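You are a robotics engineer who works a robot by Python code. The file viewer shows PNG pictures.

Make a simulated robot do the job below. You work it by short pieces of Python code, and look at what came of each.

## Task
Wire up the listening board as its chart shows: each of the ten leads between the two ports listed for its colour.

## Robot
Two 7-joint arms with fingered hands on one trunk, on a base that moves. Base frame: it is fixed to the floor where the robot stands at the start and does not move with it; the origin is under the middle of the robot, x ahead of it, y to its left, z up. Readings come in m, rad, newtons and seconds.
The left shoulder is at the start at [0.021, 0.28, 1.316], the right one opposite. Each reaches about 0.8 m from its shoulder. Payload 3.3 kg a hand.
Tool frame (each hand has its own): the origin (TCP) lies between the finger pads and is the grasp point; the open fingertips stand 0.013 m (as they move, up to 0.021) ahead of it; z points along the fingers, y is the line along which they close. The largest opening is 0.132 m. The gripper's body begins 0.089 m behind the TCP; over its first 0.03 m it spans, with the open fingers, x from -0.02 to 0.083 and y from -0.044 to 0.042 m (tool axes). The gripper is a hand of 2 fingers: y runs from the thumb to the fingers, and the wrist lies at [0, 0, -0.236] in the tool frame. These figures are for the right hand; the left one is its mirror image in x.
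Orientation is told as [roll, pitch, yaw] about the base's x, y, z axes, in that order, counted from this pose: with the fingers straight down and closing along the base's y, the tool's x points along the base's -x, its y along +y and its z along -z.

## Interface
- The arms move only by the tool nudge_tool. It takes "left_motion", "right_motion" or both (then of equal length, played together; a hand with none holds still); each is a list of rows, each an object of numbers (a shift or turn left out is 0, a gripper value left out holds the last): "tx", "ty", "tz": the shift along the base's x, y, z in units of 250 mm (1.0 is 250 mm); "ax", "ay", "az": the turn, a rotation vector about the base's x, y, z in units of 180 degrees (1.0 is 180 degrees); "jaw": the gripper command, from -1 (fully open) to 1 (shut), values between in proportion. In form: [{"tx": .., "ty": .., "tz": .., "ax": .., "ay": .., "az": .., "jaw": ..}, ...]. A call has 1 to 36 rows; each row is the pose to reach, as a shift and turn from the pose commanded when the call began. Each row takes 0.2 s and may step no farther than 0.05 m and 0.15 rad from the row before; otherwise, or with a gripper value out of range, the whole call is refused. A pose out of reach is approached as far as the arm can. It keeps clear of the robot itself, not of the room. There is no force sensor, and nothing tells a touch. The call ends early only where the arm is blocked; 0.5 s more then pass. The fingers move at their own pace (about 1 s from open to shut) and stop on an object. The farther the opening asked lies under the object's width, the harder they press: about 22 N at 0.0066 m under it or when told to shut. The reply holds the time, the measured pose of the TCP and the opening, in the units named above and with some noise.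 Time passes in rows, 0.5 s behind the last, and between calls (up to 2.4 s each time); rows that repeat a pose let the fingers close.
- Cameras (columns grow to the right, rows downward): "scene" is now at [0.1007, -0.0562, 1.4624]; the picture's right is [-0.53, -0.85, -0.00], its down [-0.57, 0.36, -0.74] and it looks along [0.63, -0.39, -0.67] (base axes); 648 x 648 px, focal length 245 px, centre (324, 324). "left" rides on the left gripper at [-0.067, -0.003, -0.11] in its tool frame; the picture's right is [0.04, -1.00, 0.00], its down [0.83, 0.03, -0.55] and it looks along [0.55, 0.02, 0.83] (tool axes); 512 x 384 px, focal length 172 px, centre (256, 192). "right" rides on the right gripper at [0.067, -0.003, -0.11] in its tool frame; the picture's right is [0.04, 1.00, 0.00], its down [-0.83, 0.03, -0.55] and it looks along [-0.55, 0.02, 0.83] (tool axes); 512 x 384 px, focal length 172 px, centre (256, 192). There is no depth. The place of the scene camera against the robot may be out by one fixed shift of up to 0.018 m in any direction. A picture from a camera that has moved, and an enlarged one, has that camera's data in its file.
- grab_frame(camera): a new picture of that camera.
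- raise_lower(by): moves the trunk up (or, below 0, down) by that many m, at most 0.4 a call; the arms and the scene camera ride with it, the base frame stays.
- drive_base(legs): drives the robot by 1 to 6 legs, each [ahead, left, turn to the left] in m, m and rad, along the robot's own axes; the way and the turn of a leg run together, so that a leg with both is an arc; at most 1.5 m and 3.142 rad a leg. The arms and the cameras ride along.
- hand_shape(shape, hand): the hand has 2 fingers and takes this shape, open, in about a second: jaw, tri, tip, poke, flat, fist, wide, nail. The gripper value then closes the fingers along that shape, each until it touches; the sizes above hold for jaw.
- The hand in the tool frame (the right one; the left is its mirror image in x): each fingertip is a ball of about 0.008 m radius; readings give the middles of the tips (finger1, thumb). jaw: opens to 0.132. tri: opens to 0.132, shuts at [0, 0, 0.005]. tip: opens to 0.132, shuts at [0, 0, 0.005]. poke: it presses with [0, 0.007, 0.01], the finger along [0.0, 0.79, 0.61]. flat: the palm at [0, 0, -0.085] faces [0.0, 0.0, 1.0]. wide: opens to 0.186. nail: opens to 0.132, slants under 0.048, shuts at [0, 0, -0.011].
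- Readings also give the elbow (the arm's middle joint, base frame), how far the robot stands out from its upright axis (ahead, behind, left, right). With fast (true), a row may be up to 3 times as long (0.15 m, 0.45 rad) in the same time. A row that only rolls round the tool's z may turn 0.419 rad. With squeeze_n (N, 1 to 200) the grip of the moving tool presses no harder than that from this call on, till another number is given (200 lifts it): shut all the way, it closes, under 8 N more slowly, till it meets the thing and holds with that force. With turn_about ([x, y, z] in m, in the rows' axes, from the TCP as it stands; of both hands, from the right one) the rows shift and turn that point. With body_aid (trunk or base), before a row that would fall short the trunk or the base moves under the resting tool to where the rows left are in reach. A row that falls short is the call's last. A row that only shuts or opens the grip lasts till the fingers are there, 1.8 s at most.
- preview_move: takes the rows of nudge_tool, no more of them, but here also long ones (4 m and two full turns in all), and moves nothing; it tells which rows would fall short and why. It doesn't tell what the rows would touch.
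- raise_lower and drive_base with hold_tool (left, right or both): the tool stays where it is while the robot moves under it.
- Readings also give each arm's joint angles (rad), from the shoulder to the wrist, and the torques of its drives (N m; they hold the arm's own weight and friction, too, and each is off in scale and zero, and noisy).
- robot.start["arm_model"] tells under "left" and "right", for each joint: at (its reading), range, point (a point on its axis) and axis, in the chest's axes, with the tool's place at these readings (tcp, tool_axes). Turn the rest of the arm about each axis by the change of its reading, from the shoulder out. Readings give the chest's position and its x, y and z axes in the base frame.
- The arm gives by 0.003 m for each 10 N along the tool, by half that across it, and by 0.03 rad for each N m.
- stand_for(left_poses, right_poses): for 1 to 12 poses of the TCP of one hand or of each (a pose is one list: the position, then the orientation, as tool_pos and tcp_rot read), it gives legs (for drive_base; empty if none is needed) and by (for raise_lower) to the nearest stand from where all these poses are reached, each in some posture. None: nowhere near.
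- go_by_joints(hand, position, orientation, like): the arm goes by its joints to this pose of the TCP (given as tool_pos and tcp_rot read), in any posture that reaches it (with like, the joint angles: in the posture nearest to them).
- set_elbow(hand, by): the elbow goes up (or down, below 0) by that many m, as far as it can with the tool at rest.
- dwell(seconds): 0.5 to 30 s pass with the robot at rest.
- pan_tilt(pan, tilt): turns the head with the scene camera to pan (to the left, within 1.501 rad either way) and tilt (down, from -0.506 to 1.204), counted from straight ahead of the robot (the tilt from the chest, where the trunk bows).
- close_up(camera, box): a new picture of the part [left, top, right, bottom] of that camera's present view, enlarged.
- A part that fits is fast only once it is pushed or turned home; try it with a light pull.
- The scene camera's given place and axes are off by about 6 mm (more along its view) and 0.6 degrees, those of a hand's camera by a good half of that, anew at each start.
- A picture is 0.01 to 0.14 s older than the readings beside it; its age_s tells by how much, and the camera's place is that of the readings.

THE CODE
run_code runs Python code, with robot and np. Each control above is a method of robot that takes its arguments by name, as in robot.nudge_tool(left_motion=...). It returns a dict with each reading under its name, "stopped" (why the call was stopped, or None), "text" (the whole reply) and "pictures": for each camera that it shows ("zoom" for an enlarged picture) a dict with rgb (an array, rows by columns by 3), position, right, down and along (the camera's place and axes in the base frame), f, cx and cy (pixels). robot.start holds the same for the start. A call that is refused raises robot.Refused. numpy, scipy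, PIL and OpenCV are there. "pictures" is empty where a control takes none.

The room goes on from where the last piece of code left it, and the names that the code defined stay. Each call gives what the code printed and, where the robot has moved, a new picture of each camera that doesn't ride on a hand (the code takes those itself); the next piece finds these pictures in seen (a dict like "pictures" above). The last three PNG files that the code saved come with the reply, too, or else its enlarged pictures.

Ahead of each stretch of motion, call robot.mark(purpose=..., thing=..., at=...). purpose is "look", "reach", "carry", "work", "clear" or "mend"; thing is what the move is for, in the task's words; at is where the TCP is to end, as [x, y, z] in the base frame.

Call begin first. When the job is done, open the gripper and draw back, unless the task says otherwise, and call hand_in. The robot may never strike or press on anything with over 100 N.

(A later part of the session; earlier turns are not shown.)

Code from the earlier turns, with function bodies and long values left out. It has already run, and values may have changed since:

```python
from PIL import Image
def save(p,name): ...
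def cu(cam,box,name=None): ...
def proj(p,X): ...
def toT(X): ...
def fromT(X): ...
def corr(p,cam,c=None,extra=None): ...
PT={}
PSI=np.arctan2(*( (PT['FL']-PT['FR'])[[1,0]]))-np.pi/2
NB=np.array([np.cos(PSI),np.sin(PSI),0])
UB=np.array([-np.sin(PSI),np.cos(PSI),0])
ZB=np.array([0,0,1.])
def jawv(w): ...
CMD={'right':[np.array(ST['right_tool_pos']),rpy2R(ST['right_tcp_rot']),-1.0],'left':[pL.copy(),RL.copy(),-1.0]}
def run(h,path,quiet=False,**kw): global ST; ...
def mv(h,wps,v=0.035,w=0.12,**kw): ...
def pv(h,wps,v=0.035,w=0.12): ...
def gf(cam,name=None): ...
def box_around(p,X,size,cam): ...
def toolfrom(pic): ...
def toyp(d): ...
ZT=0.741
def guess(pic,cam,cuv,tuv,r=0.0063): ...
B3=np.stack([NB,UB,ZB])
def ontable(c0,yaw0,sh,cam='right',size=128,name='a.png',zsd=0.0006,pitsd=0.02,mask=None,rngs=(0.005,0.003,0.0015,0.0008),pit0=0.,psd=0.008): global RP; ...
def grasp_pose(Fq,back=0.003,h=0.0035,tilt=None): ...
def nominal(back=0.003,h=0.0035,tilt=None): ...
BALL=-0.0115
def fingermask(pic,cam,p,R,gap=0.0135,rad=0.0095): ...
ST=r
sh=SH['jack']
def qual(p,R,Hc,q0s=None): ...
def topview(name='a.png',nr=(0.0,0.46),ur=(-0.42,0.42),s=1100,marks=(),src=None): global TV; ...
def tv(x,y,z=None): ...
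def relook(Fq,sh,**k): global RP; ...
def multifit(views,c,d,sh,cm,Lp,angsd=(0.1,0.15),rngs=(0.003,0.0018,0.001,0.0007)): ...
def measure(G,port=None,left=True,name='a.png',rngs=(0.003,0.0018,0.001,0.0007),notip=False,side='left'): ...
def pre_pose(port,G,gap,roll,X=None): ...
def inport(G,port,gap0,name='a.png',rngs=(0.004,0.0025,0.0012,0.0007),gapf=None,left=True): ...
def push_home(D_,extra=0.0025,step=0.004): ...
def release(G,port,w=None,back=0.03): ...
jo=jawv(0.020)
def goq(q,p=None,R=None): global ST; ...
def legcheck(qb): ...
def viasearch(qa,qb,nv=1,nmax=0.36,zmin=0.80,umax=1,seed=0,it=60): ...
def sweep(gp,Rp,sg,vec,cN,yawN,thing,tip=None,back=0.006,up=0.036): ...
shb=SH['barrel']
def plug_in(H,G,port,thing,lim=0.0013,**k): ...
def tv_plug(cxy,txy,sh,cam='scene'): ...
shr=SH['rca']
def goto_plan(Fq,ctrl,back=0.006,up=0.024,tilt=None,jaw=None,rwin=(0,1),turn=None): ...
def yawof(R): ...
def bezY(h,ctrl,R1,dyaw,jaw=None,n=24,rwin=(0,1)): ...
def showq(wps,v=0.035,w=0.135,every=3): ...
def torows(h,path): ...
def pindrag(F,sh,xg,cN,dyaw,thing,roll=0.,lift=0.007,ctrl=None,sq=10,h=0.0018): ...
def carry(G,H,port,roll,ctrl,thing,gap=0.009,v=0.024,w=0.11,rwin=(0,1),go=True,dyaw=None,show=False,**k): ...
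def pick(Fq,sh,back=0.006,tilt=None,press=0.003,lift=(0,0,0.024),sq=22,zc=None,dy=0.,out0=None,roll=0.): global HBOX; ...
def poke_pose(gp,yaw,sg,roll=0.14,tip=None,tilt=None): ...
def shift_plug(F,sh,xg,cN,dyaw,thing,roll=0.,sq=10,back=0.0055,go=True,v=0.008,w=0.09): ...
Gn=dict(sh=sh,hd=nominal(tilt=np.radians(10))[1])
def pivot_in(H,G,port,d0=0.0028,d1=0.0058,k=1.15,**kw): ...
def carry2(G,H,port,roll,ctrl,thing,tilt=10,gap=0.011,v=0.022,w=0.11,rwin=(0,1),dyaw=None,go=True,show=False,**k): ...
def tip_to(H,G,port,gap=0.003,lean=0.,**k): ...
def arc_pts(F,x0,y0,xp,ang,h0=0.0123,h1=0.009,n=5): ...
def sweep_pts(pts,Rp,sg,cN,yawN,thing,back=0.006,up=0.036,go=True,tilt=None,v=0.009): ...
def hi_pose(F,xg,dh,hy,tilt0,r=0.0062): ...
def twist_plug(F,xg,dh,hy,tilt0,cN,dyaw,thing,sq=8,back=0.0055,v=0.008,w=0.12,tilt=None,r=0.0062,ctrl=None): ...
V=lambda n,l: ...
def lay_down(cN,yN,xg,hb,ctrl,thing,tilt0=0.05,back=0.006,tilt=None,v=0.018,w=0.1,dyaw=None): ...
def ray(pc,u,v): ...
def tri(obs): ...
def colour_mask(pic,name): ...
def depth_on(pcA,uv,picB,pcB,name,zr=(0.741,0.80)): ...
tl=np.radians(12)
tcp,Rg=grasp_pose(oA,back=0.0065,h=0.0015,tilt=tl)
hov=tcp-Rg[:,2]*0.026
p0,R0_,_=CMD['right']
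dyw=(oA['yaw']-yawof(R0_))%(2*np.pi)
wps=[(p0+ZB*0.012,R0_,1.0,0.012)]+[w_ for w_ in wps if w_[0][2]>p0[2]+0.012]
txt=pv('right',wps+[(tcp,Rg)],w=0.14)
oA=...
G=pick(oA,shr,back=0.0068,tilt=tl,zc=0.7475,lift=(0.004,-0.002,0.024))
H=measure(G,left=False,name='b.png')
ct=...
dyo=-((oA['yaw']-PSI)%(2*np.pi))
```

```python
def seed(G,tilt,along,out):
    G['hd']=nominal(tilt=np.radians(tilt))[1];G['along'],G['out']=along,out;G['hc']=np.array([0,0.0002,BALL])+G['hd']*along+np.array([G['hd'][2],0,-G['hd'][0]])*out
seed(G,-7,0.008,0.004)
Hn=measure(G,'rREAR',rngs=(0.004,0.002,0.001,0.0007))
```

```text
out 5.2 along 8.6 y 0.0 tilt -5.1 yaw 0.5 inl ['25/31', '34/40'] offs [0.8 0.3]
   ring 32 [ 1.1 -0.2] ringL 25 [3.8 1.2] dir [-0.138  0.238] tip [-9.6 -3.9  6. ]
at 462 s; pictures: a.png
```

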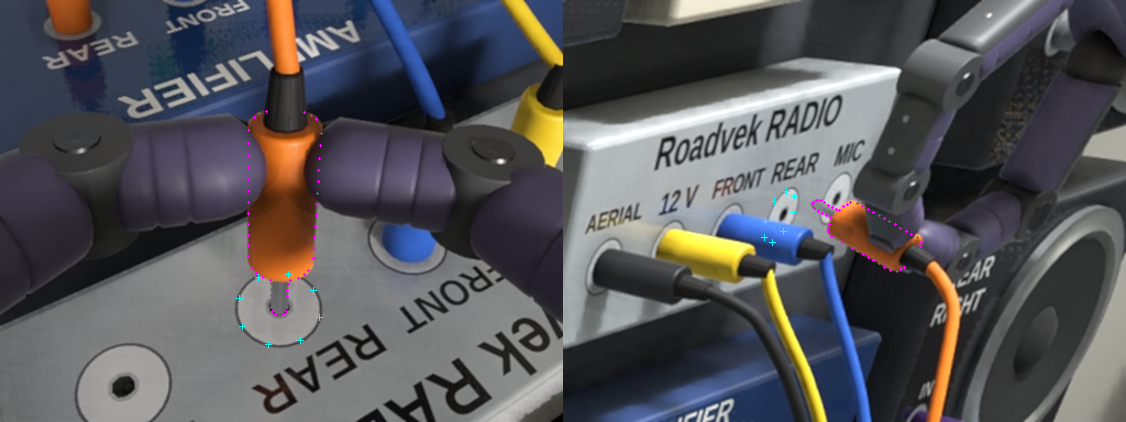

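```python
robot.mark(purpose='work',thing='orange plug into RADIO REAR',at=(CMD['right'][0]+NB*0.023).tolist())
H=tip_to(Hn,G,'rREAR',gap=0.003,lean=-0.02)
```

```text
t 463.2 n 3 T [ 0.3816 -0.0275  0.9528] err mm [ 1.3 -1.2 -0.5] rot [-0.001 -0.003 -0.002] gap 0.0064 q [ 1.06  1.28 -1.4   1.22 -0.81  0.38  0.56]
out 5.4 along 8.8 y 0.0 tilt -4.8 yaw 0.3 inl ['20/28', '25/33'] offs [0.5 0.3]
   ring 38 [-0.5 -0.6] ringL 29 [3.4 1. ] dir [-0.138  0.215] tip [-3.1  0.4 -0.5]
at 463 s; pictures: scene, a.png
```

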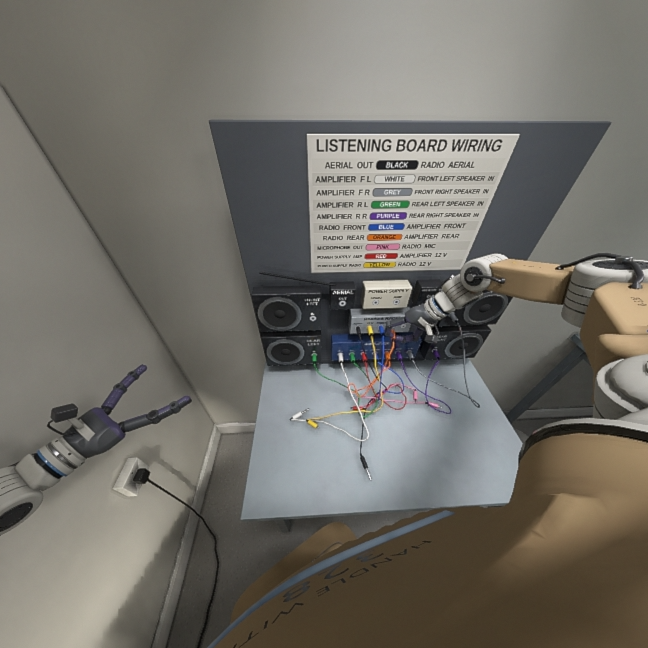

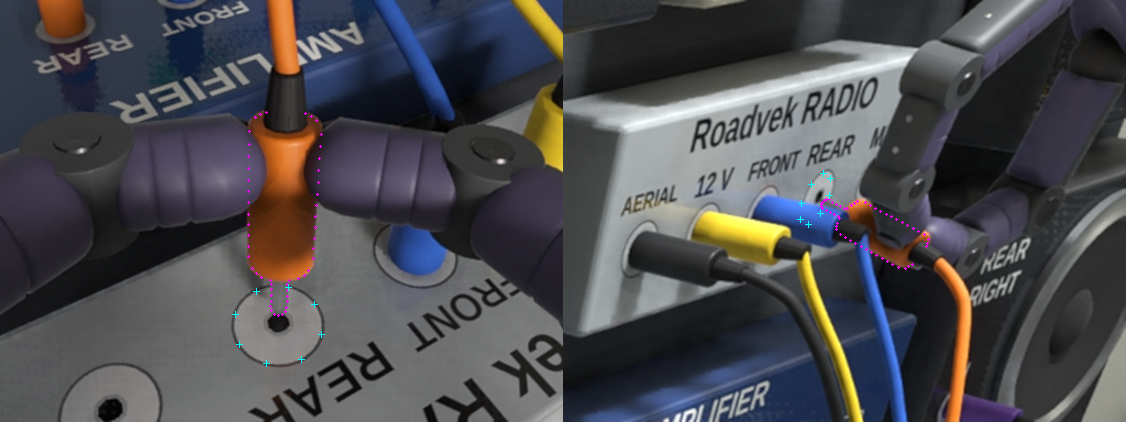

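```python
def pivot_in(H,G,port,d0=0.0028,d1=0.0058,k=1.15,**kw):
    sh=G['sh'];p0,R0_,_=CMD['right'];e=H['e'].copy();dd=(B3@H['d'])[1:];e[1:]-=dd*sh[2]*0.7;dl=dd*(sh[1]/2+sh[3]+H['along'])*k;V=lambda n,l:p0+B3.T@np.array([n-e[0],l[0]-e[1],l[1]-e[2]])
    n0=min(-0.001,e[0]+0.002);m=int(np.ceil((d0-n0)/0.004));mm=max(2,int(np.ceil(np.linalg.norm(dl)/0.003)))
    path=[V(n,dl*0) for n in np.linspace(n0,d0,m+1)]+[V(d0+(d1-d0)*0.55*s,dl*s) for s in np.arange(1,mm+1)/mm]+[V(d1,dl)]
    r=run('right',[(p,R0_,1.0) for p in path]);print('torques',r['right_joint torques']);G['along'],G['out']=H['along'],H['out']
    G['hd']=R0_.T@NB;G['hc']=np.array([0,0.0004,BALL])+G['hd']*H['along']+np.array([G['hd'][2],0,-G['hd'][0]])*H['out']
    return measure(G,port,notip=True,**kw)
print(ST['right_joint torques'])
H2=pivot_in(H,G,'rREAR',d0=0.0032,d1=0.006,k=1.12)
```

```text
[7.7, 6.89, 5.33, 0.0, 0.77, 0.14, 0.11]
t 465.4 n 8 T [ 0.3887 -0.0329  0.9612] err mm [-0.2  0.4 -1.7] rot [ 0.003  0.    -0.   ] gap 0.0054 q [ 1.11  1.26 -1.4   1.15 -0.87  0.41  0.52]
torques [10.19, 6.7, 5.84, -1.63, 1.4, -0.18, 0.09]
out 5.7 along 8.2 y 0.1 tilt 5.9 yaw 0.3 inl ['18/18', '22/26'] offs [0.4 0.6]
   ring 31 [-0.7  0. ] ringL 22 [2.9 0.9] dir [-0.039  0.055] tip [ 4.5 -0.8  1.5]
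at 466 s; pictures: scene, a.png
```

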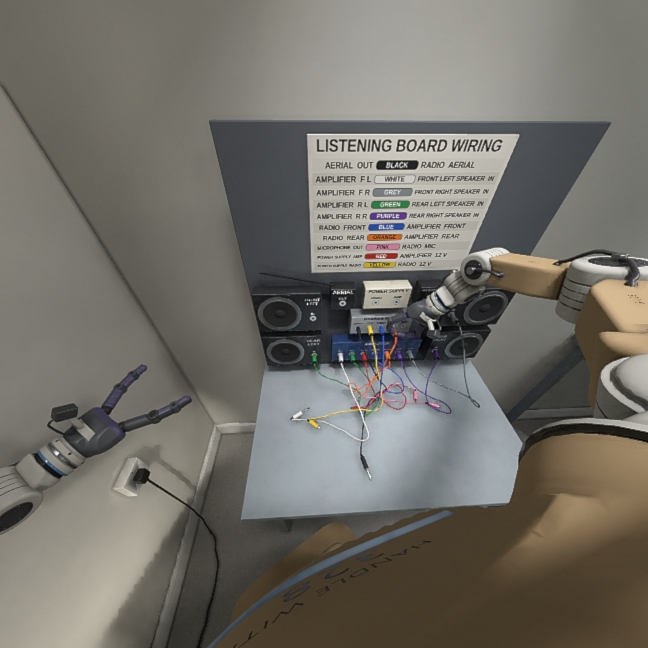

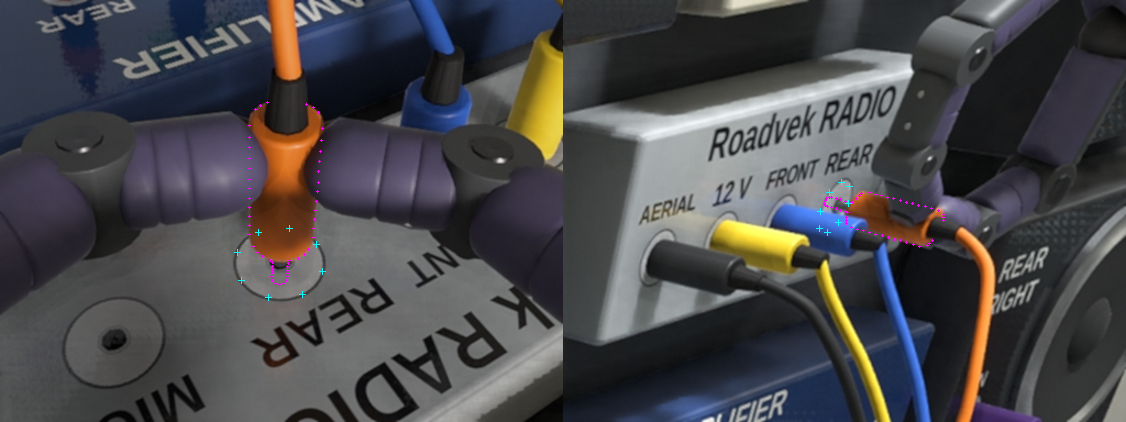

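```python
p0,R0_,_=CMD['right'];dl=(B3@H2['d'])[1:]*0.036*0.85
V=lambda n,l:p0+B3.T@np.array([n,l[0],l[1]])
r=run('right',[(p,R0_,1.0) for p in (V(0,dl*0.7),V(0.002,dl),V(0.005,dl),V(0.008,dl))]);print(r['right_joint torques'])
D_=inport(G,'rREAR',0.003)
```

```text
t 466.9 n 4 T [ 0.3953 -0.0353  0.9645] err mm [-2.  -0.2 -0.1] rot [0.003 0.003 0.   ] gap 0.0054 q [ 1.14  1.23 -1.42  1.08 -0.9   0.44  0.48]
[11.66, 7.63, 7.35, -2.55, 3.08, -1.1, 0.17]
rREAR gap 3.3 mm port off [0.5 0.3] inl body 8/21 ring 30/32
   in hand: out 7.9 along 7.0 y -0.0 tilt 9.6
   side: rREAR gap -1.0 mm port off [-4.6 -1.6] inl body 10/17 ring 16/22
at 467 s; pictures: scene, a.png
```

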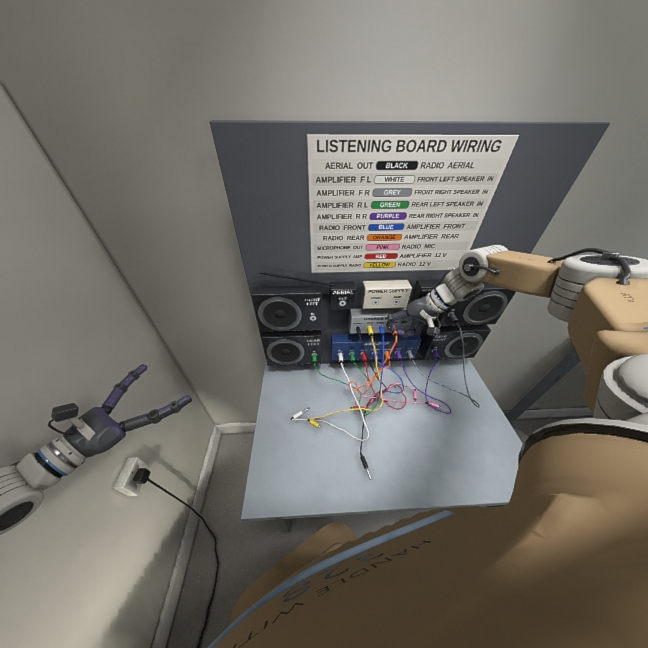

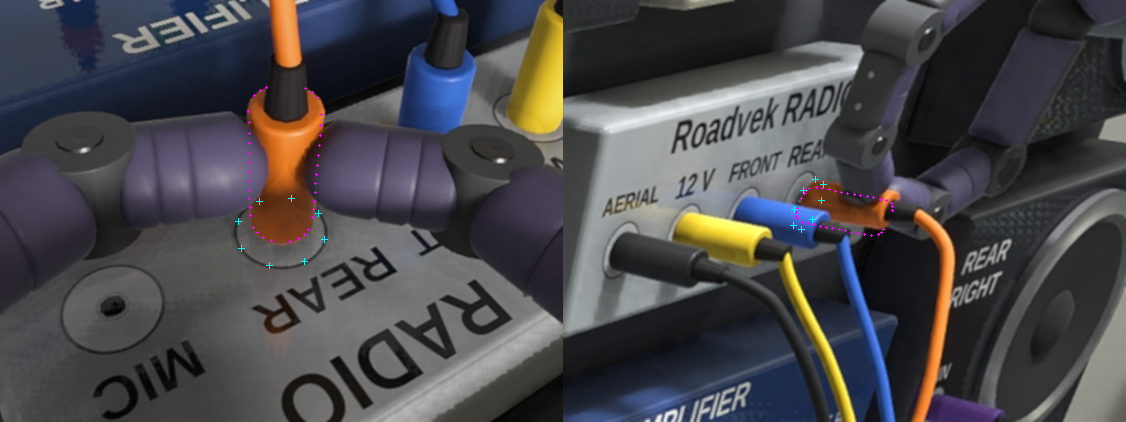

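```python
p0,R0_,_=CMD['right'];dn_=R0_[:,2]-NB*(R0_[:,2]@NB);dn_/=np.linalg.norm(dn_)
r=run('right',[(p0+dn_*0.0015+NB*0.001,R0_,1.0),(p0+dn_*0.0022+NB*0.004,R0_,1.0),(p0+dn_*0.0022+NB*0.0065,R0_,1.0)]);print(r['right_joint torques'])
D_=inport(G,'rREAR',0.0,name='a.png',rngs=(0.003,0.002,0.001,0.0007))
Zl=cu('left',box_around(corr(gf('left'),'left'),PT['rREAR']-NB*0.015,40,'left'));save(Zl,'b.png')
```

```text
t 467.9 n 3 T [ 0.4026 -0.0342  0.9627] err mm [-1.2 -0.5 -0. ] rot [0.003 0.    0.001] gap 0.0055 q [ 1.16  1.2  -1.43  1.02 -0.92  0.46  0.46]
[10.91, 7.06, 6.02, -2.41, 2.56, -1.2, 0.19]
rREAR gap 1.5 mm port off [0.2 0.2] inl body 10/19 ring 22/23
   in hand: out 6.5 along 3.2 y -0.5 tilt 9.6
   side: rREAR gap -1.2 mm port off [-2.9 -0.8] inl body 14/24 ring 14/19
at 468 s; pictures: scene, a.png, b.png
```

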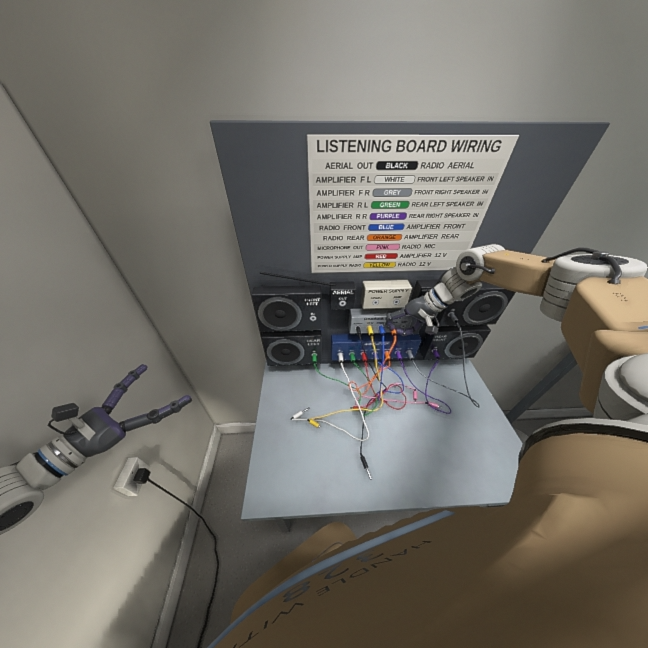

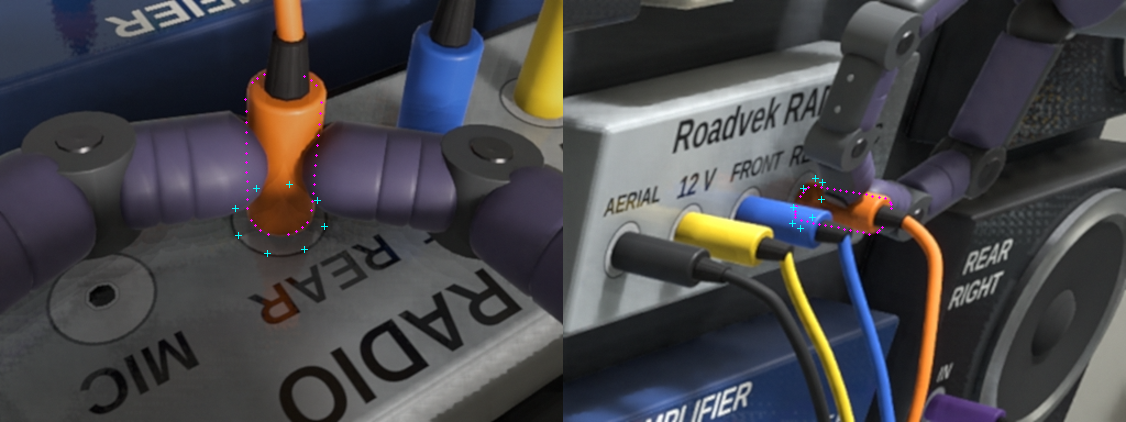

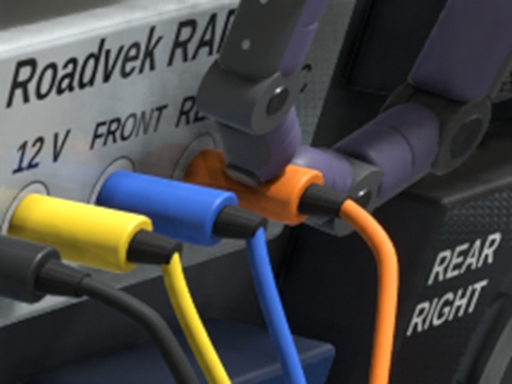

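```python
def regrip_push(D_,G,port,back=0.0075,out=0.0005,extra=0.006):
    p0,R0_,_=CMD['right'];dn_=R0_[:,2]-NB*(R0_[:,2]@NB);dn_/=np.linalg.norm(dn_);jr=jawv(0.018)
    ball=D_['c']-NB*back-dn_*out;pt=ball-R0_[:,2]*BALL-R0_[:,1]*0.0002;p1=p0-NB*0.002
    r=run('right',[(p1,R0_,jr),(p1,R0_,jr),((p1+pt)/2,R0_,jr),(pt,R0_,jr),(pt,R0_,1.0),(pt,R0_,1.0),(pt,R0_,1.0)],squeeze_n=22)
    D2=inport(G,port,max(D_['gap'],0.001),name='c.png',rngs=(0.003,0.002,0.001,0.0007),left=False)
    D2['gap']=max(D2['gap'],D_['gap']);push_home(D2,extra=extra,step=0.003)
    return inport(G,port,0.0,name='a.png',rngs=(0.003,0.002,0.001,0.0007))
D_['gap']=0.002
D_=regrip_push(D_,G,'rREAR')
Zl=cu('left',box_around(corr(gf('left'),'left'),PT['rREAR']-NB*0.015,40,'left'));save(Zl,'b.png')
```

```text
t 470.9 n 7 T [ 0.3973 -0.0297  0.9568] err mm [ 1.  -0.1 -0.8] rot [ 0.001 -0.003 -0.002] gap 0.0079 q [ 1.12  1.22 -1.4   1.09 -0.87  0.42  0.5 ]
rREAR gap 1.9 mm port off [-0.9  0.5] inl body 10/23 ring 27/34
   in hand: out -0.5 along 5.7 y -0.2 tilt 10.0
t 471.7 n 3 T [ 0.4005 -0.0307  0.9569] err mm [-3.8  0.9 -0.7] rot [ 0.004  0.004 -0.001] gap 0.0079 q [ 1.14  1.19 -1.42  1.02 -0.9   0.45  0.47]
torques [12.69, 6.46, 7.36, -2.64, 3.39, -0.98, 0.08]
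rREAR gap 0.5 mm port off [-2.1  1. ] inl body 9/24 ring 22/34
   in hand: out -1.5 along 4.4 y 0.0 tilt 9.8
   side: rREAR gap -2.5 mm port off [-3.1 -1.5] inl body 14/24 ring 10/10
at 472 s; pictures: scene, c.png, a.png, b.png
```

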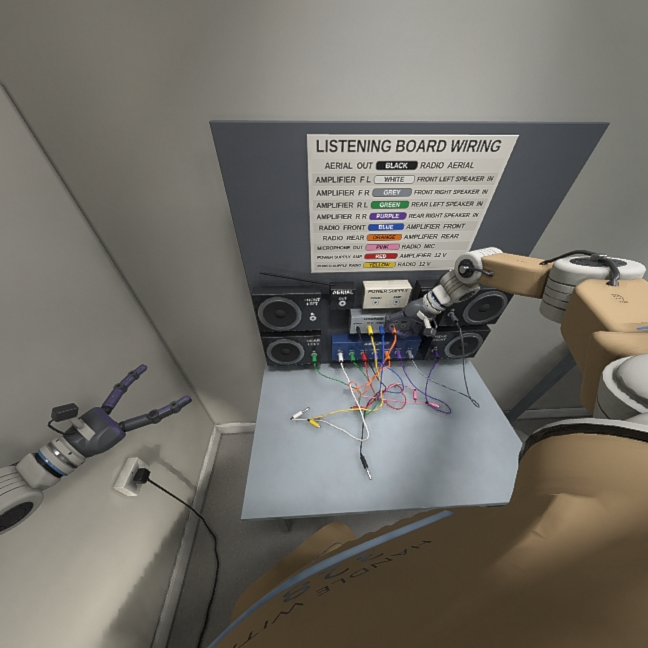

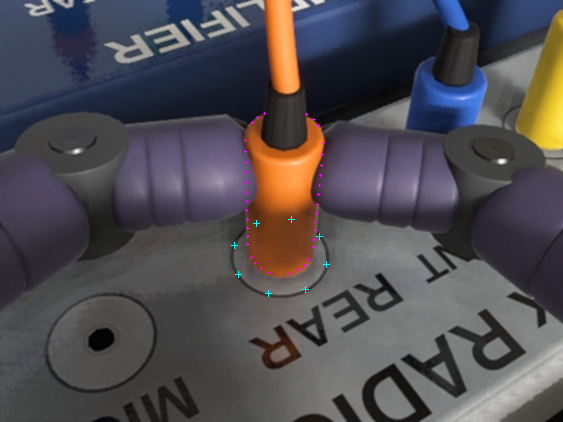

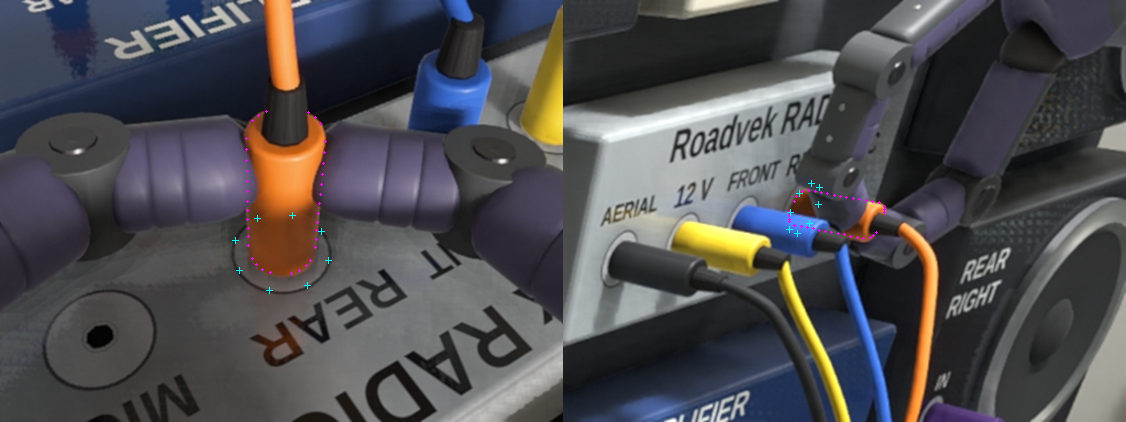

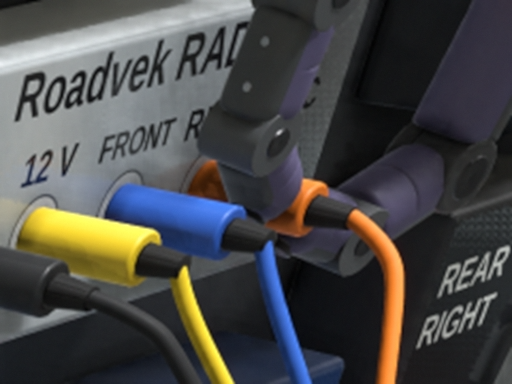

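```python
D_['gap']=0.0;push_home(D_,extra=0.002);D_=inport(G,'rREAR',0.0,name='c.png',rngs=(0.003,0.002,0.001,0.0007))
CMD['right'][0]=CMD['right'][0]
release(G,'rREAR');topview('a.png',nr=(0.04,0.44),ur=(-0.28,0.34),s=1700)
```

```text
t 472.1 n 1 T [ 0.4008 -0.0305  0.9565] err mm [-5.2  1.7 -1.1] rot [ 0.001  0.004 -0.001] gap 0.0082 q [ 1.14  1.18 -1.42  1.01 -0.9   0.45  0.46]
torques [14.04, 6.08, 8.12, -3.39, 4.36, -1.25, 0.03]
rREAR gap 0.2 mm port off [-1.7  0.6] inl body 8/22 ring 26/34
   in hand: out -1.3 along 4.3 y 0.1 tilt 9.8
   side: rREAR gap -2.4 mm port off [-3.3 -1.6] inl body 11/26 ring 10/10
t 474.9 n 8 T [ 0.3518 -0.048   0.9882] err mm [ 0.8  1.1 -1.3] rot [ 0.002 -0.002 -0.002] gap 0.0219 q [ 1.06  1.46 -1.35  1.44 -0.85  0.37  0.62]
rREAR gap -0.5 mm port off [-0.1  1.8] inl body 22/38 ring 32/34
at 475 s; pictures: scene, c.png, b.png, a.png
```

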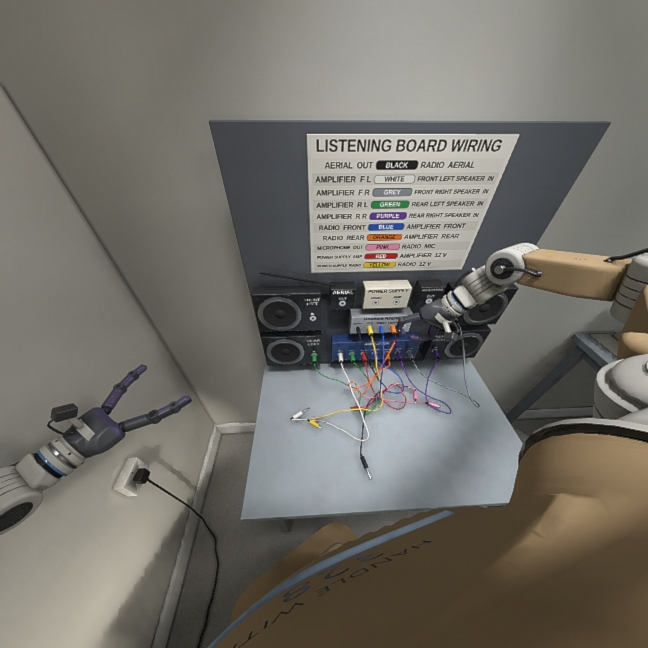

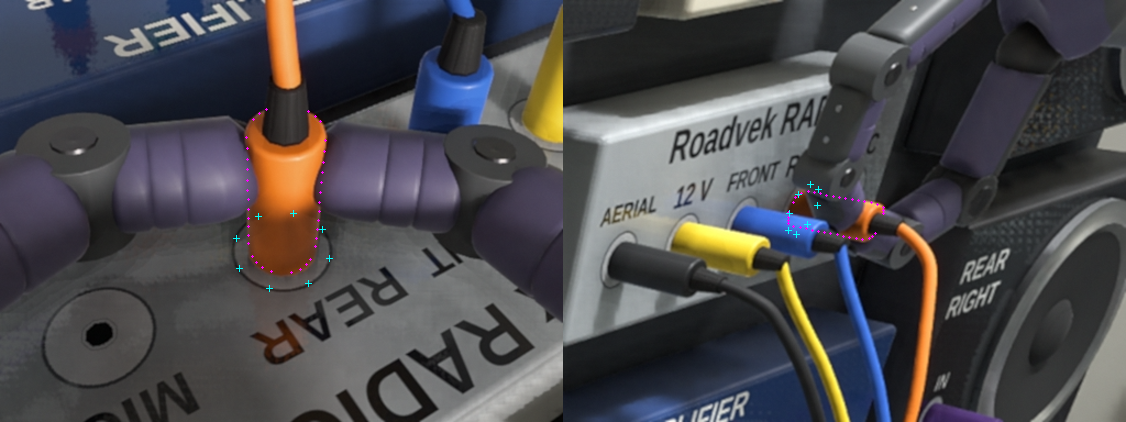

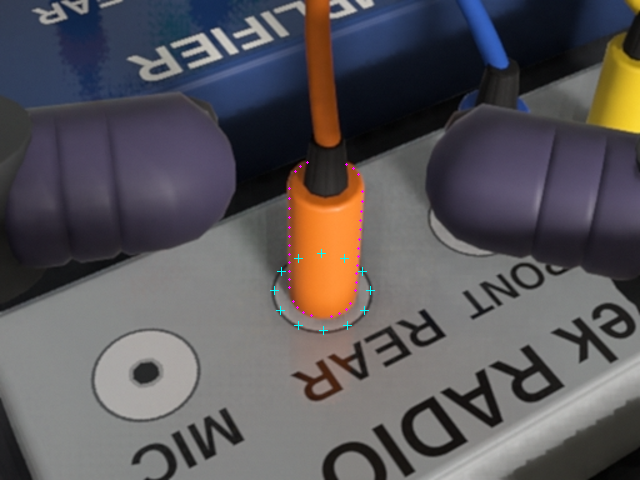

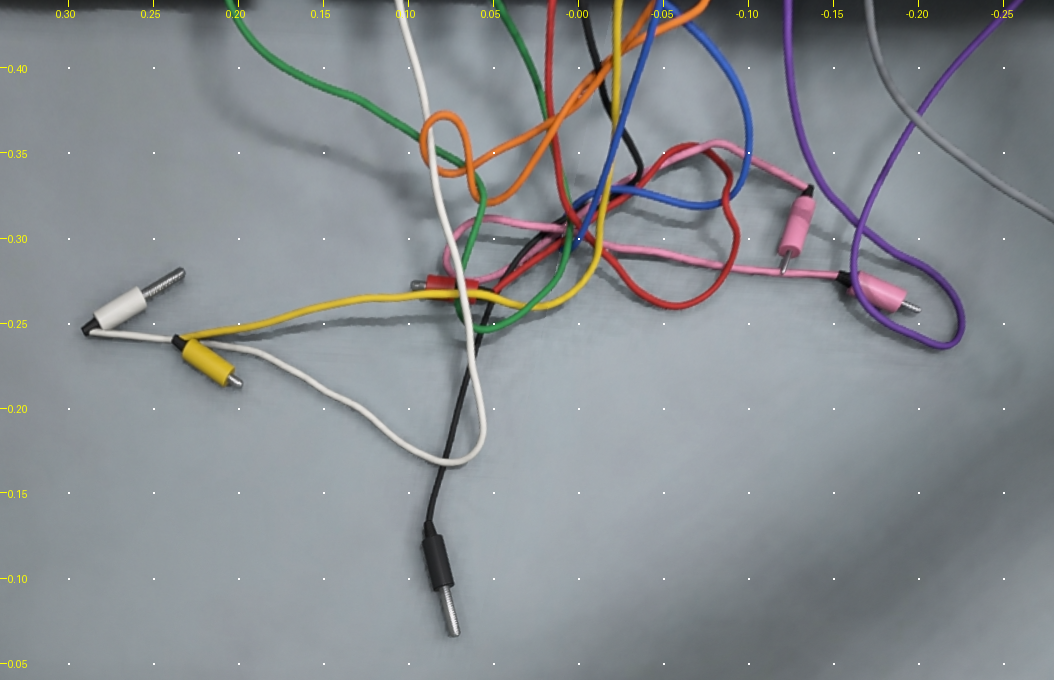

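```python
cK=fromT((0.305,0.0,0.765))
Zs=cu('scene',box_around(corr(gf('scene'),'scene'),cK,54,'scene'));Image.fromarray(np.asarray(Zs['rgb']).astype(np.uint8)).resize((1000,1000),Image.BICUBIC).save('a.png')
RP=gf('right');Zr=cu('right',box_around(corr(RP,'right'),cK,110,'right'));Image.fromarray(np.asarray(Zr['rgb']).astype(np.uint8)).resize((1100,825),Image.BICUBIC).rotate(180).save('b.png')
Zl=cu('left',box_around(corr(gf('left'),'left'),fromT((0.33,0.0,0.82)),150,'left'));save(Zl,'c.png')
```

```text
at 475 s; pictures: a.png, b.png, c.png
```

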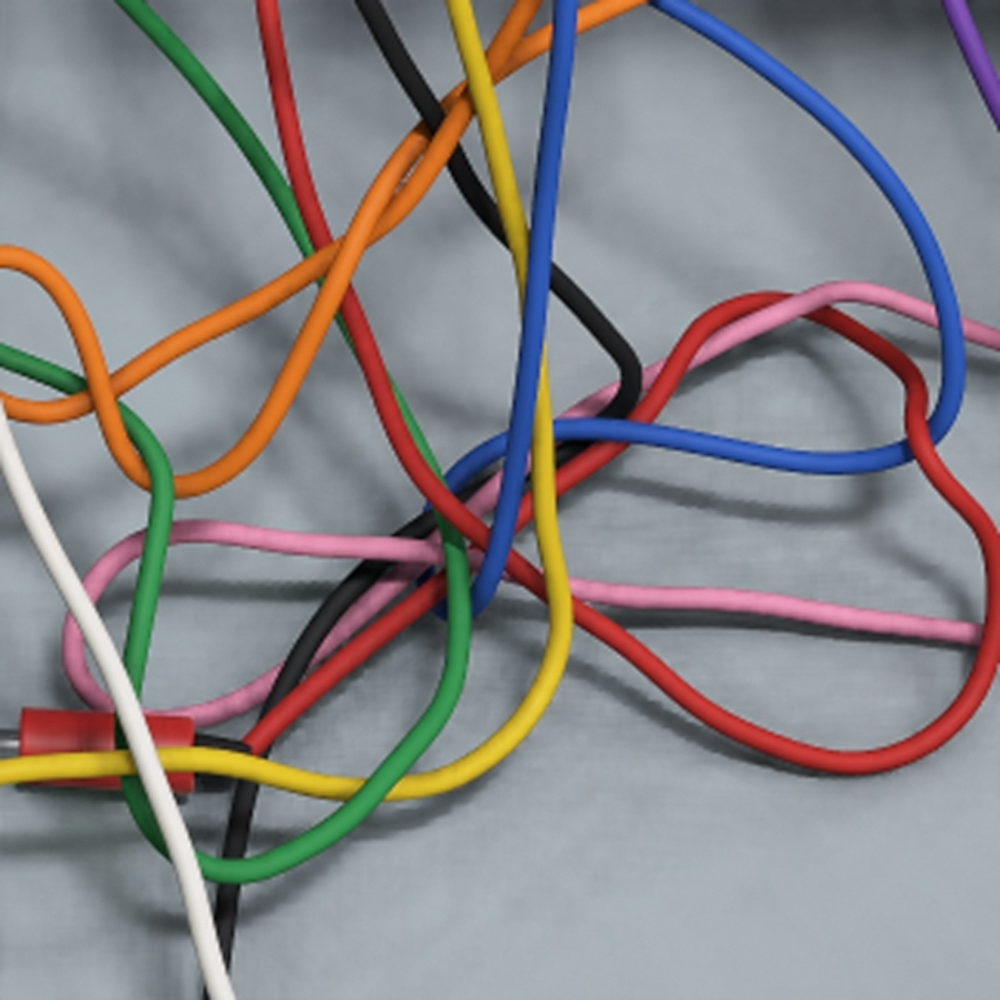

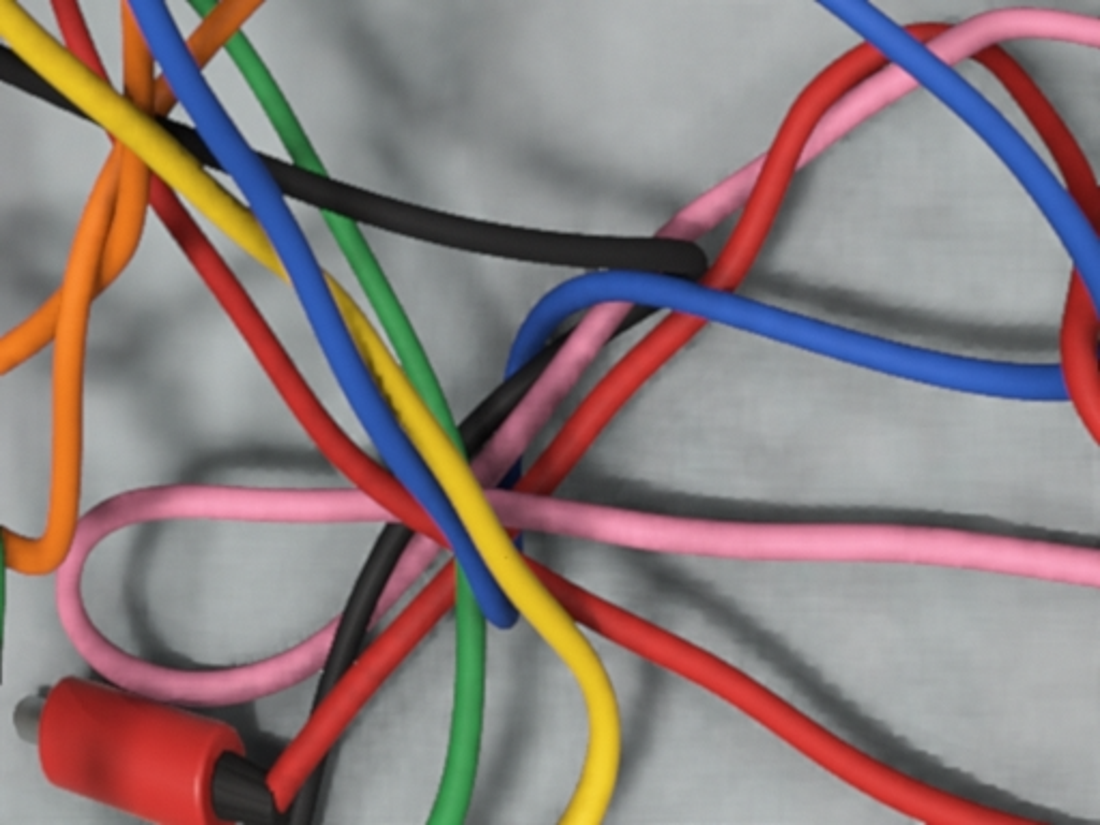

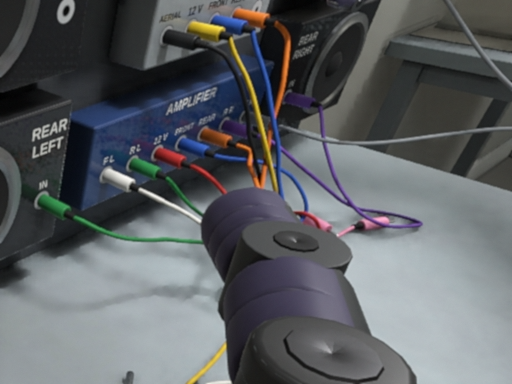

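```python
cP=fromT((0.285,-0.155,0.755))
Zs=cu('scene',box_around(corr(gf('scene'),'scene'),cP,54,'scene'));save(Zs,'a.png');cs_=corr(Zs,'scene')
RP=gf('right');save(RP,'c.png');print(proj(corr(RP,'right'),cP))
Zr=cu('right',box_around(corr(RP,'right'),cP,170,'right'));save(Zr,'b.png');cr_=corr(Zr,'right')
```

```text
[53.8314 42.7625]
at 475 s; pictures: a.png, c.png, b.png
```

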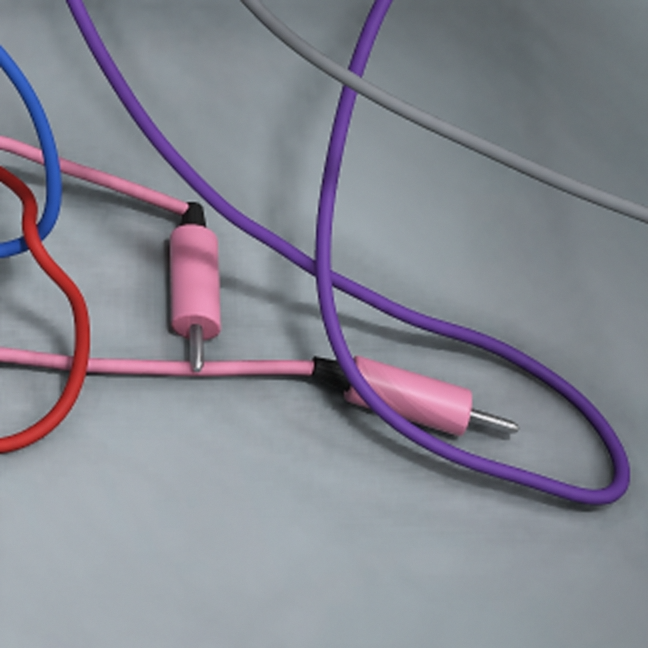

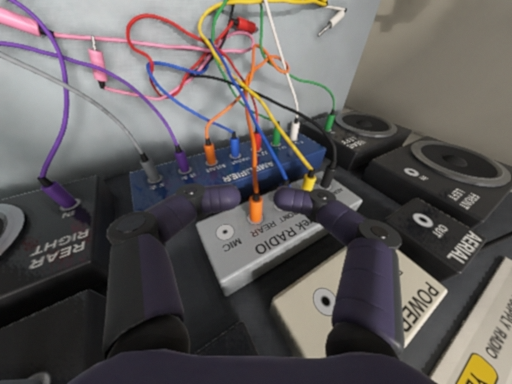

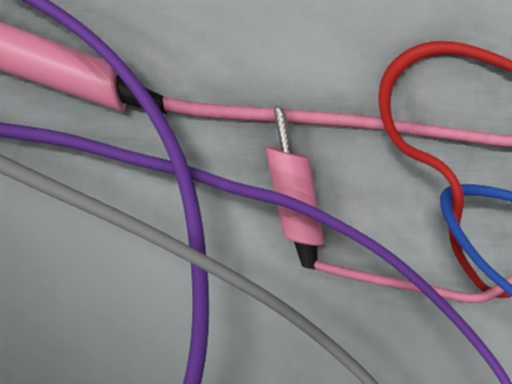

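```python
T_={}
for nm,a,b in (('P1 tip',(279,109),(198,371)),('P1 boot',(309,267),(194,205)),('P2 boot',(163,104),(315,371)),('purple x',(186,172),(322,270))):
    X,e=tri([(cr_,a),(cs_,b)]);print(nm,np.round(toT(X),4),e);T_[nm]=X
d0=(T_['P1 tip']-T_['P1 boot']);d0/=np.linalg.norm(d0);c0=T_['P1 boot']+d0*0.025
P1=multifit([(Zr,cr_,None,None),(Zs,cs_,None,0.002)],c0,d0,shr,c0,np.eye(3)/0.005);print(toT(P1['c']),P1['yaw']-PSI,P1['pit'],P1['inl'])
g=guess(Zs,'scene',(410,395),(517,427));P2=ontable(g[0],g[1],shr,cam='scene',size=60,name=None,zsd=0.0003,rngs=(0.003,0.0015,0.001),psd=0.003)
def colour_mask(pic,name):
    a=np.asarray(pic['rgb']).astype(float);r,g,b=a[...,0],a[...,1],a[...,2]
    return {'red':(r>90)&(g<0.42*r)&(b<0.45*r)&(abs(g-b)<0.12*r),'purple':(b>70)&(g<0.55*b)&(r>0.5*b)&(r<0.85*b),'yellow':(r>130)&(g>0.7*r)&(b<0.45*r),'green':(g>70)&(r<0.55*g)&(b<0.75*g),'blue':(b>90)&(r<0.45*b)&(g<0.7*b)}[name]
for uv in ((40,8),(100,48),(150,105),(180,160),(200,250),(60,137),(130,157),(240,188),(300,207),(380,250),(450,310)):
    print(uv,[np.round(toT(X),3).tolist() for X in depth_on(cr_,uv,Zs,cs_,'purple',zr=(0.738,0.85))])
```

```text
P1 tip [ 0.2801 -0.1205  0.7442] [0.6, 0.6]
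P1 boot [ 0.3305 -0.1362  0.7466] [0.3, 0.3]
P2 boot [ 0.2788 -0.1535  0.7431] [0.6, 0.6]
purple x [ 0.295  -0.1539  0.7684] [0.9, 0.9]
[ 0.3071 -0.1283  0.7477] 2.859469734955323 -0.10388667481814455 ['41/46', '46/51']
plug T [ 0.2675 -0.1749  0.7473] yaw-board -1.986 pit -0.018 inl 31 47 53
(40, 8) [[0.257, -0.167, 0.752], [0.259, -0.155, 0.803]]
(100, 48) [[0.266, -0.158, 0.758], [0.266, -0.149, 0.801]]
(150, 105) [[0.279, -0.152, 0.766], [0.278, -0.148, 0.789]]
(180, 160) [[0.292, -0.153, 0.766], [0.291, -0.151, 0.78], [0.29, -0.148, 0.794]]
(200, 250) [[0.311, -0.154, 0.808], [0.304, -0.145, 0.848]]
(60, 137) [[0.287, -0.182, 0.754]]
(130, 157) [[0.292, -0.167, 0.761]]
(240, 188) [[0.3, -0.14, 0.777]]
(300, 207) [[0.305, -0.125, 0.787]]
(380, 250) [[0.316, -0.106, 0.805]]
(450, 310) [[0.334, -0.091, 0.822]]
at 475 s; pictures: 1173_zoom.png
```

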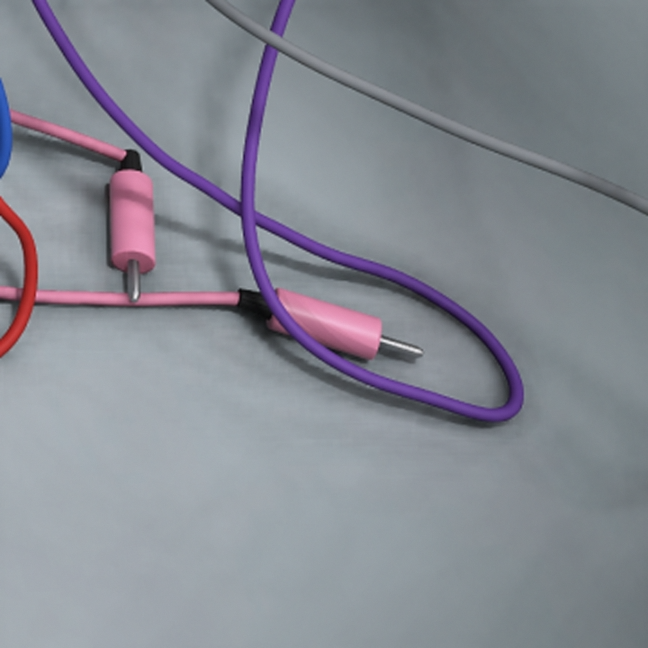

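```python
seeds=([0.6,0.4,-0.5,1.3,-0.5,-0.8,0.2],[0.0,1.1,-0.3,1.6,-0.6,-0.2,0.4],[1.5,1.0,-1.6,1.2,-1.0,0.3,0.7])
for port,roll in (('aerial',0.1),('aerial',0.2),('aerial',0.3),('aerial',0.55),('psradio',0.55),('psradio',1.0),('FL',0.55)):
    s='%s %.2f:'%(port,roll)
    for Hc in (1.24,1.30,1.36,1.42):
        q,m=qual(*pre_pose(port,Gn,-0.028,roll),Hc,seeds);s+='  %.2f'%m
    print(s,np.round(q,2))
topview('a.png',nr=(0.14,0.38),ur=(0.0,0.32),s=3200)
y1=ontable(fromT((0.227,0.218,ZT+0.0062)),PSI-2.25,shb,cam='scene',size=60,name=None,zsd=0.001,rngs=(0.004,0.002,0.001),psd=0.004)
w0=ontable(fromT((0.257,0.269,ZT+0.0063)),PSI-1.03,sh,cam='scene',size=60,name=None,zsd=0.0003,rngs=(0.004,0.002,0.001),psd=0.004)
```

```text
aerial 0.10:  0.07  0.12  0.18  0.25 [ 1.45  0.66 -1.62  1.02 -1.22 -0.09  0.87]
aerial 0.20:  0.10  0.16  0.23  0.31 [ 1.41  0.74 -1.56  1.09 -1.15 -0.06  0.85]
aerial 0.30:  0.14  0.21  0.29  0.38 [ 1.35  0.82 -1.49  1.14 -1.09 -0.02  0.82]
aerial 0.55:  0.26  0.36  0.46  0.56 [ 1.19  0.96 -1.34  1.2  -0.9   0.13  0.75]
psradio 0.55:  0.16  0.29  0.43  0.56 [ 1.14  1.14 -1.35  1.17 -0.91  0.29  0.6 ]
psradio 1.00:  0.53  0.70  0.83  0.69 [ 0.87  1.11 -1.26  0.89 -0.54  0.86  0.6 ]
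FL 0.55:  0.37  0.46  0.54  0.64 [ 1.12  0.65 -1.33  0.91 -0.83  0.07  0.69]
plug T [0.2255 0.2172 0.7481] yaw-board -2.181 pit 0.002 inl 39 46 51
plug T [0.257  0.2691 0.7473] yaw-board -1.052 pit 0.070 inl 44 53 53
at 475 s; pictures: a.png
```

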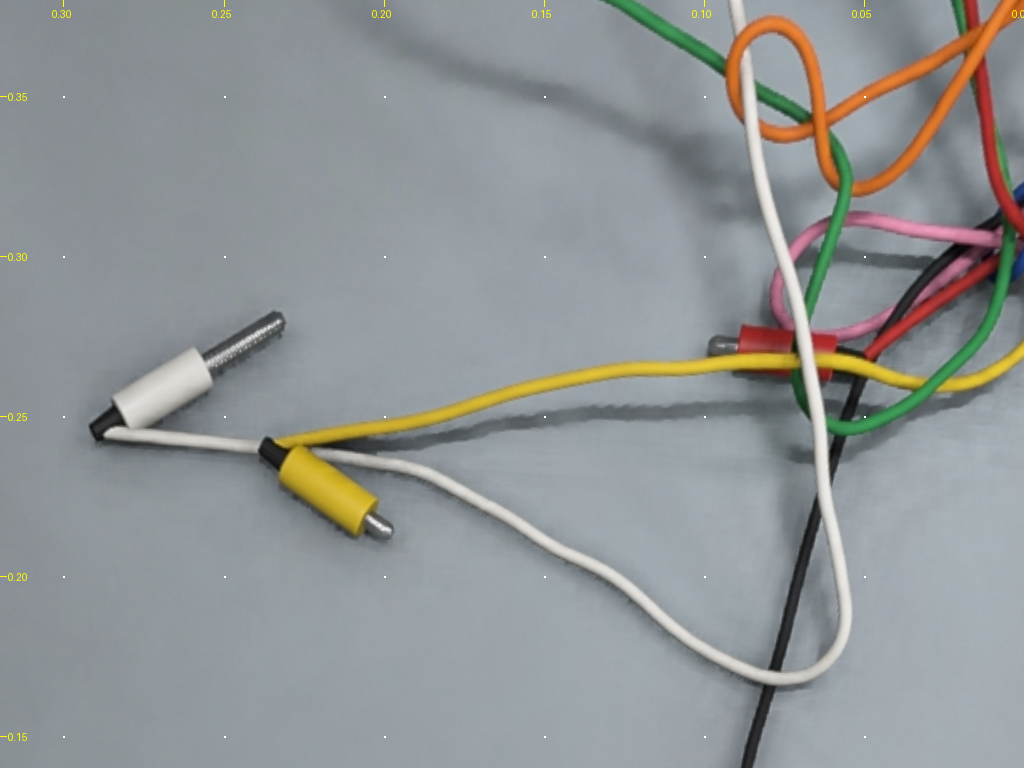

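```python
pd,Rg=hi_pose(y1,0.006,0.005,-0.12,0.0);hov=pd+ZB*0.02;p0=CMD['right'][0]
dyw=(y1['yaw']-0.12-PSI)%(2*np.pi)
wps=bezY('right',[p0-NB*0.14,fromT((0.19,0.12,0.92)),hov+ZB*0.07,hov],Rg,dyw,jaw=jo,rwin=(0.03,1))
tcp,R2=grasp_pose(dict(c=fromT((0.14,0.17,0.7473)),yaw=PSI+2.6))
showq(wps+[(pd,Rg),(tcp,R2)],w=0.14);print(pv('right',wps+[(pd,Rg)],w=0.14))
```

```text
0 [ 0.334 -0.048  0.989] [ 1.02  1.48 -1.32  1.49 -0.84  0.36  0.6 ] 0.0000 max n 0.352 min z 0.953
3 [ 0.288 -0.032  0.982] [ 1.06  1.4  -1.29  1.46 -1.12  0.4   0.2 ] 0.0000 max n 0.326 min z 0.949
6 [ 0.255 -0.004  0.969] [ 1.2   1.24 -1.4   1.44 -1.29  0.35 -0.11] 0.0000 max n 0.304 min z 0.939
9 [0.233 0.032 0.95 ] [ 1.32  1.06 -1.6   1.44 -1.33  0.3  -0.34] 0.0000 max n 0.295 min z 0.924
12 [0.22  0.071 0.927] [ 1.4   0.83 -1.79  1.41 -1.3   0.26 -0.56] 0.0000 max n 0.287 min z 0.905
15 [0.214 0.11  0.9  ] [ 1.42  0.61 -1.92  1.35 -1.25  0.2  -0.8 ] 0.0000 max n 0.279 min z 0.882
18 [0.213 0.146 0.871] [ 1.39  0.42 -1.99  1.25 -1.2   0.13 -1.11] 0.0000 max n 0.294 min z 0.857
21 [0.215 0.176 0.841] [ 1.32  0.29 -2.02  1.14 -1.14  0.05 -1.47] 0.0000 max n 0.301 min z 0.831
24 [0.218 0.198 0.811] [ 1.25  0.22 -2.03  1.04 -1.05 -0.03 -1.9 ] 0.0000 max n 0.299 min z 0.805
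27 [0.221 0.21  0.781] [ 1.19  0.19 -2.07  0.95 -0.92 -0.02 -2.35] 0.0000 max n 0.288 min z 0.779
30 [0.218 0.21  0.743] [ 1.09  0.12 -2.15  0.74 -0.79  0.09 -2.61] 0.0000 max n 0.277 min z 0.742
33 [0.194 0.197 0.742] [ 1.04  0.22 -1.96  0.84 -0.88 -0.01 -2.29] 0.0000 max n 0.276 min z 0.739
36 [0.169 0.185 0.741] [ 0.96  0.33 -1.77  0.97 -0.93 -0.13 -1.97] 0.0000 max n 0.262 min z 0.738
39 [0.145 0.172 0.74 ] [ 0.85  0.45 -1.59  1.12 -0.95 -0.23 -1.62] 0.0000 max n 0.232 min z 0.739
40 [0.141 0.17  0.74 ] [ 0.83  0.47 -1.56  1.14 -0.96 -0.25 -1.57] 0.0000 max n 0.226 min z 0.740
every row is in reach
right fingertips at the last pose, as now bent (base frame): [[0.61, -0.24, 0.753], [0.594, -0.206, 0.754]]
at 475 s; pictures: scene
```

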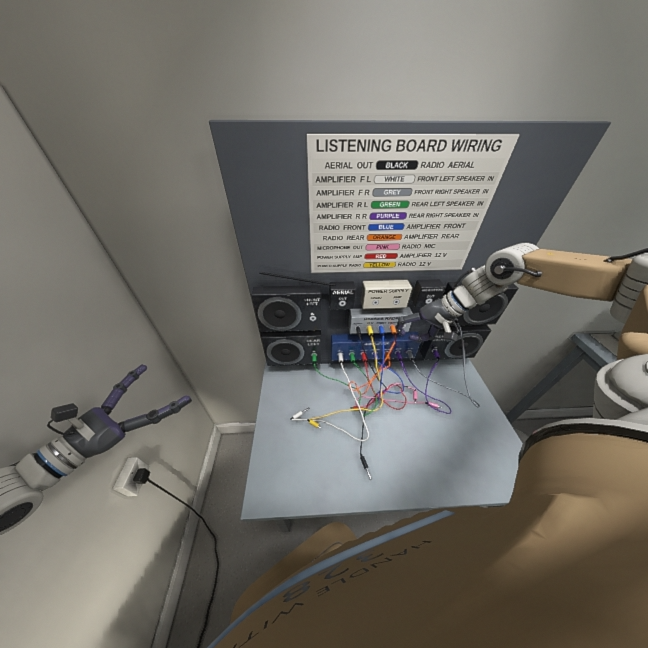

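```python
robot.mark(purpose='reach',thing='yellow plug',at=pd.tolist())
r=mv('right',wps,v=0.035,w=0.14)
y1=relook(y1,shb);save(RP,'b.png')
```

```text
t 482.2 n 31 T [0.2218 0.2119 0.7628] err mm [-0.5 -0.3  0.1] rot [-0.004  0.001  0.004] gap 0.0219 q [ 1.21  0.15 -2.29  0.94 -0.74  0.1  -2.51]
plug T [0.2269 0.2176 0.7474] yaw-board -2.166 pit -0.010 inl 41 52 53
at 482 s; pictures: scene, a.png, b.png
```

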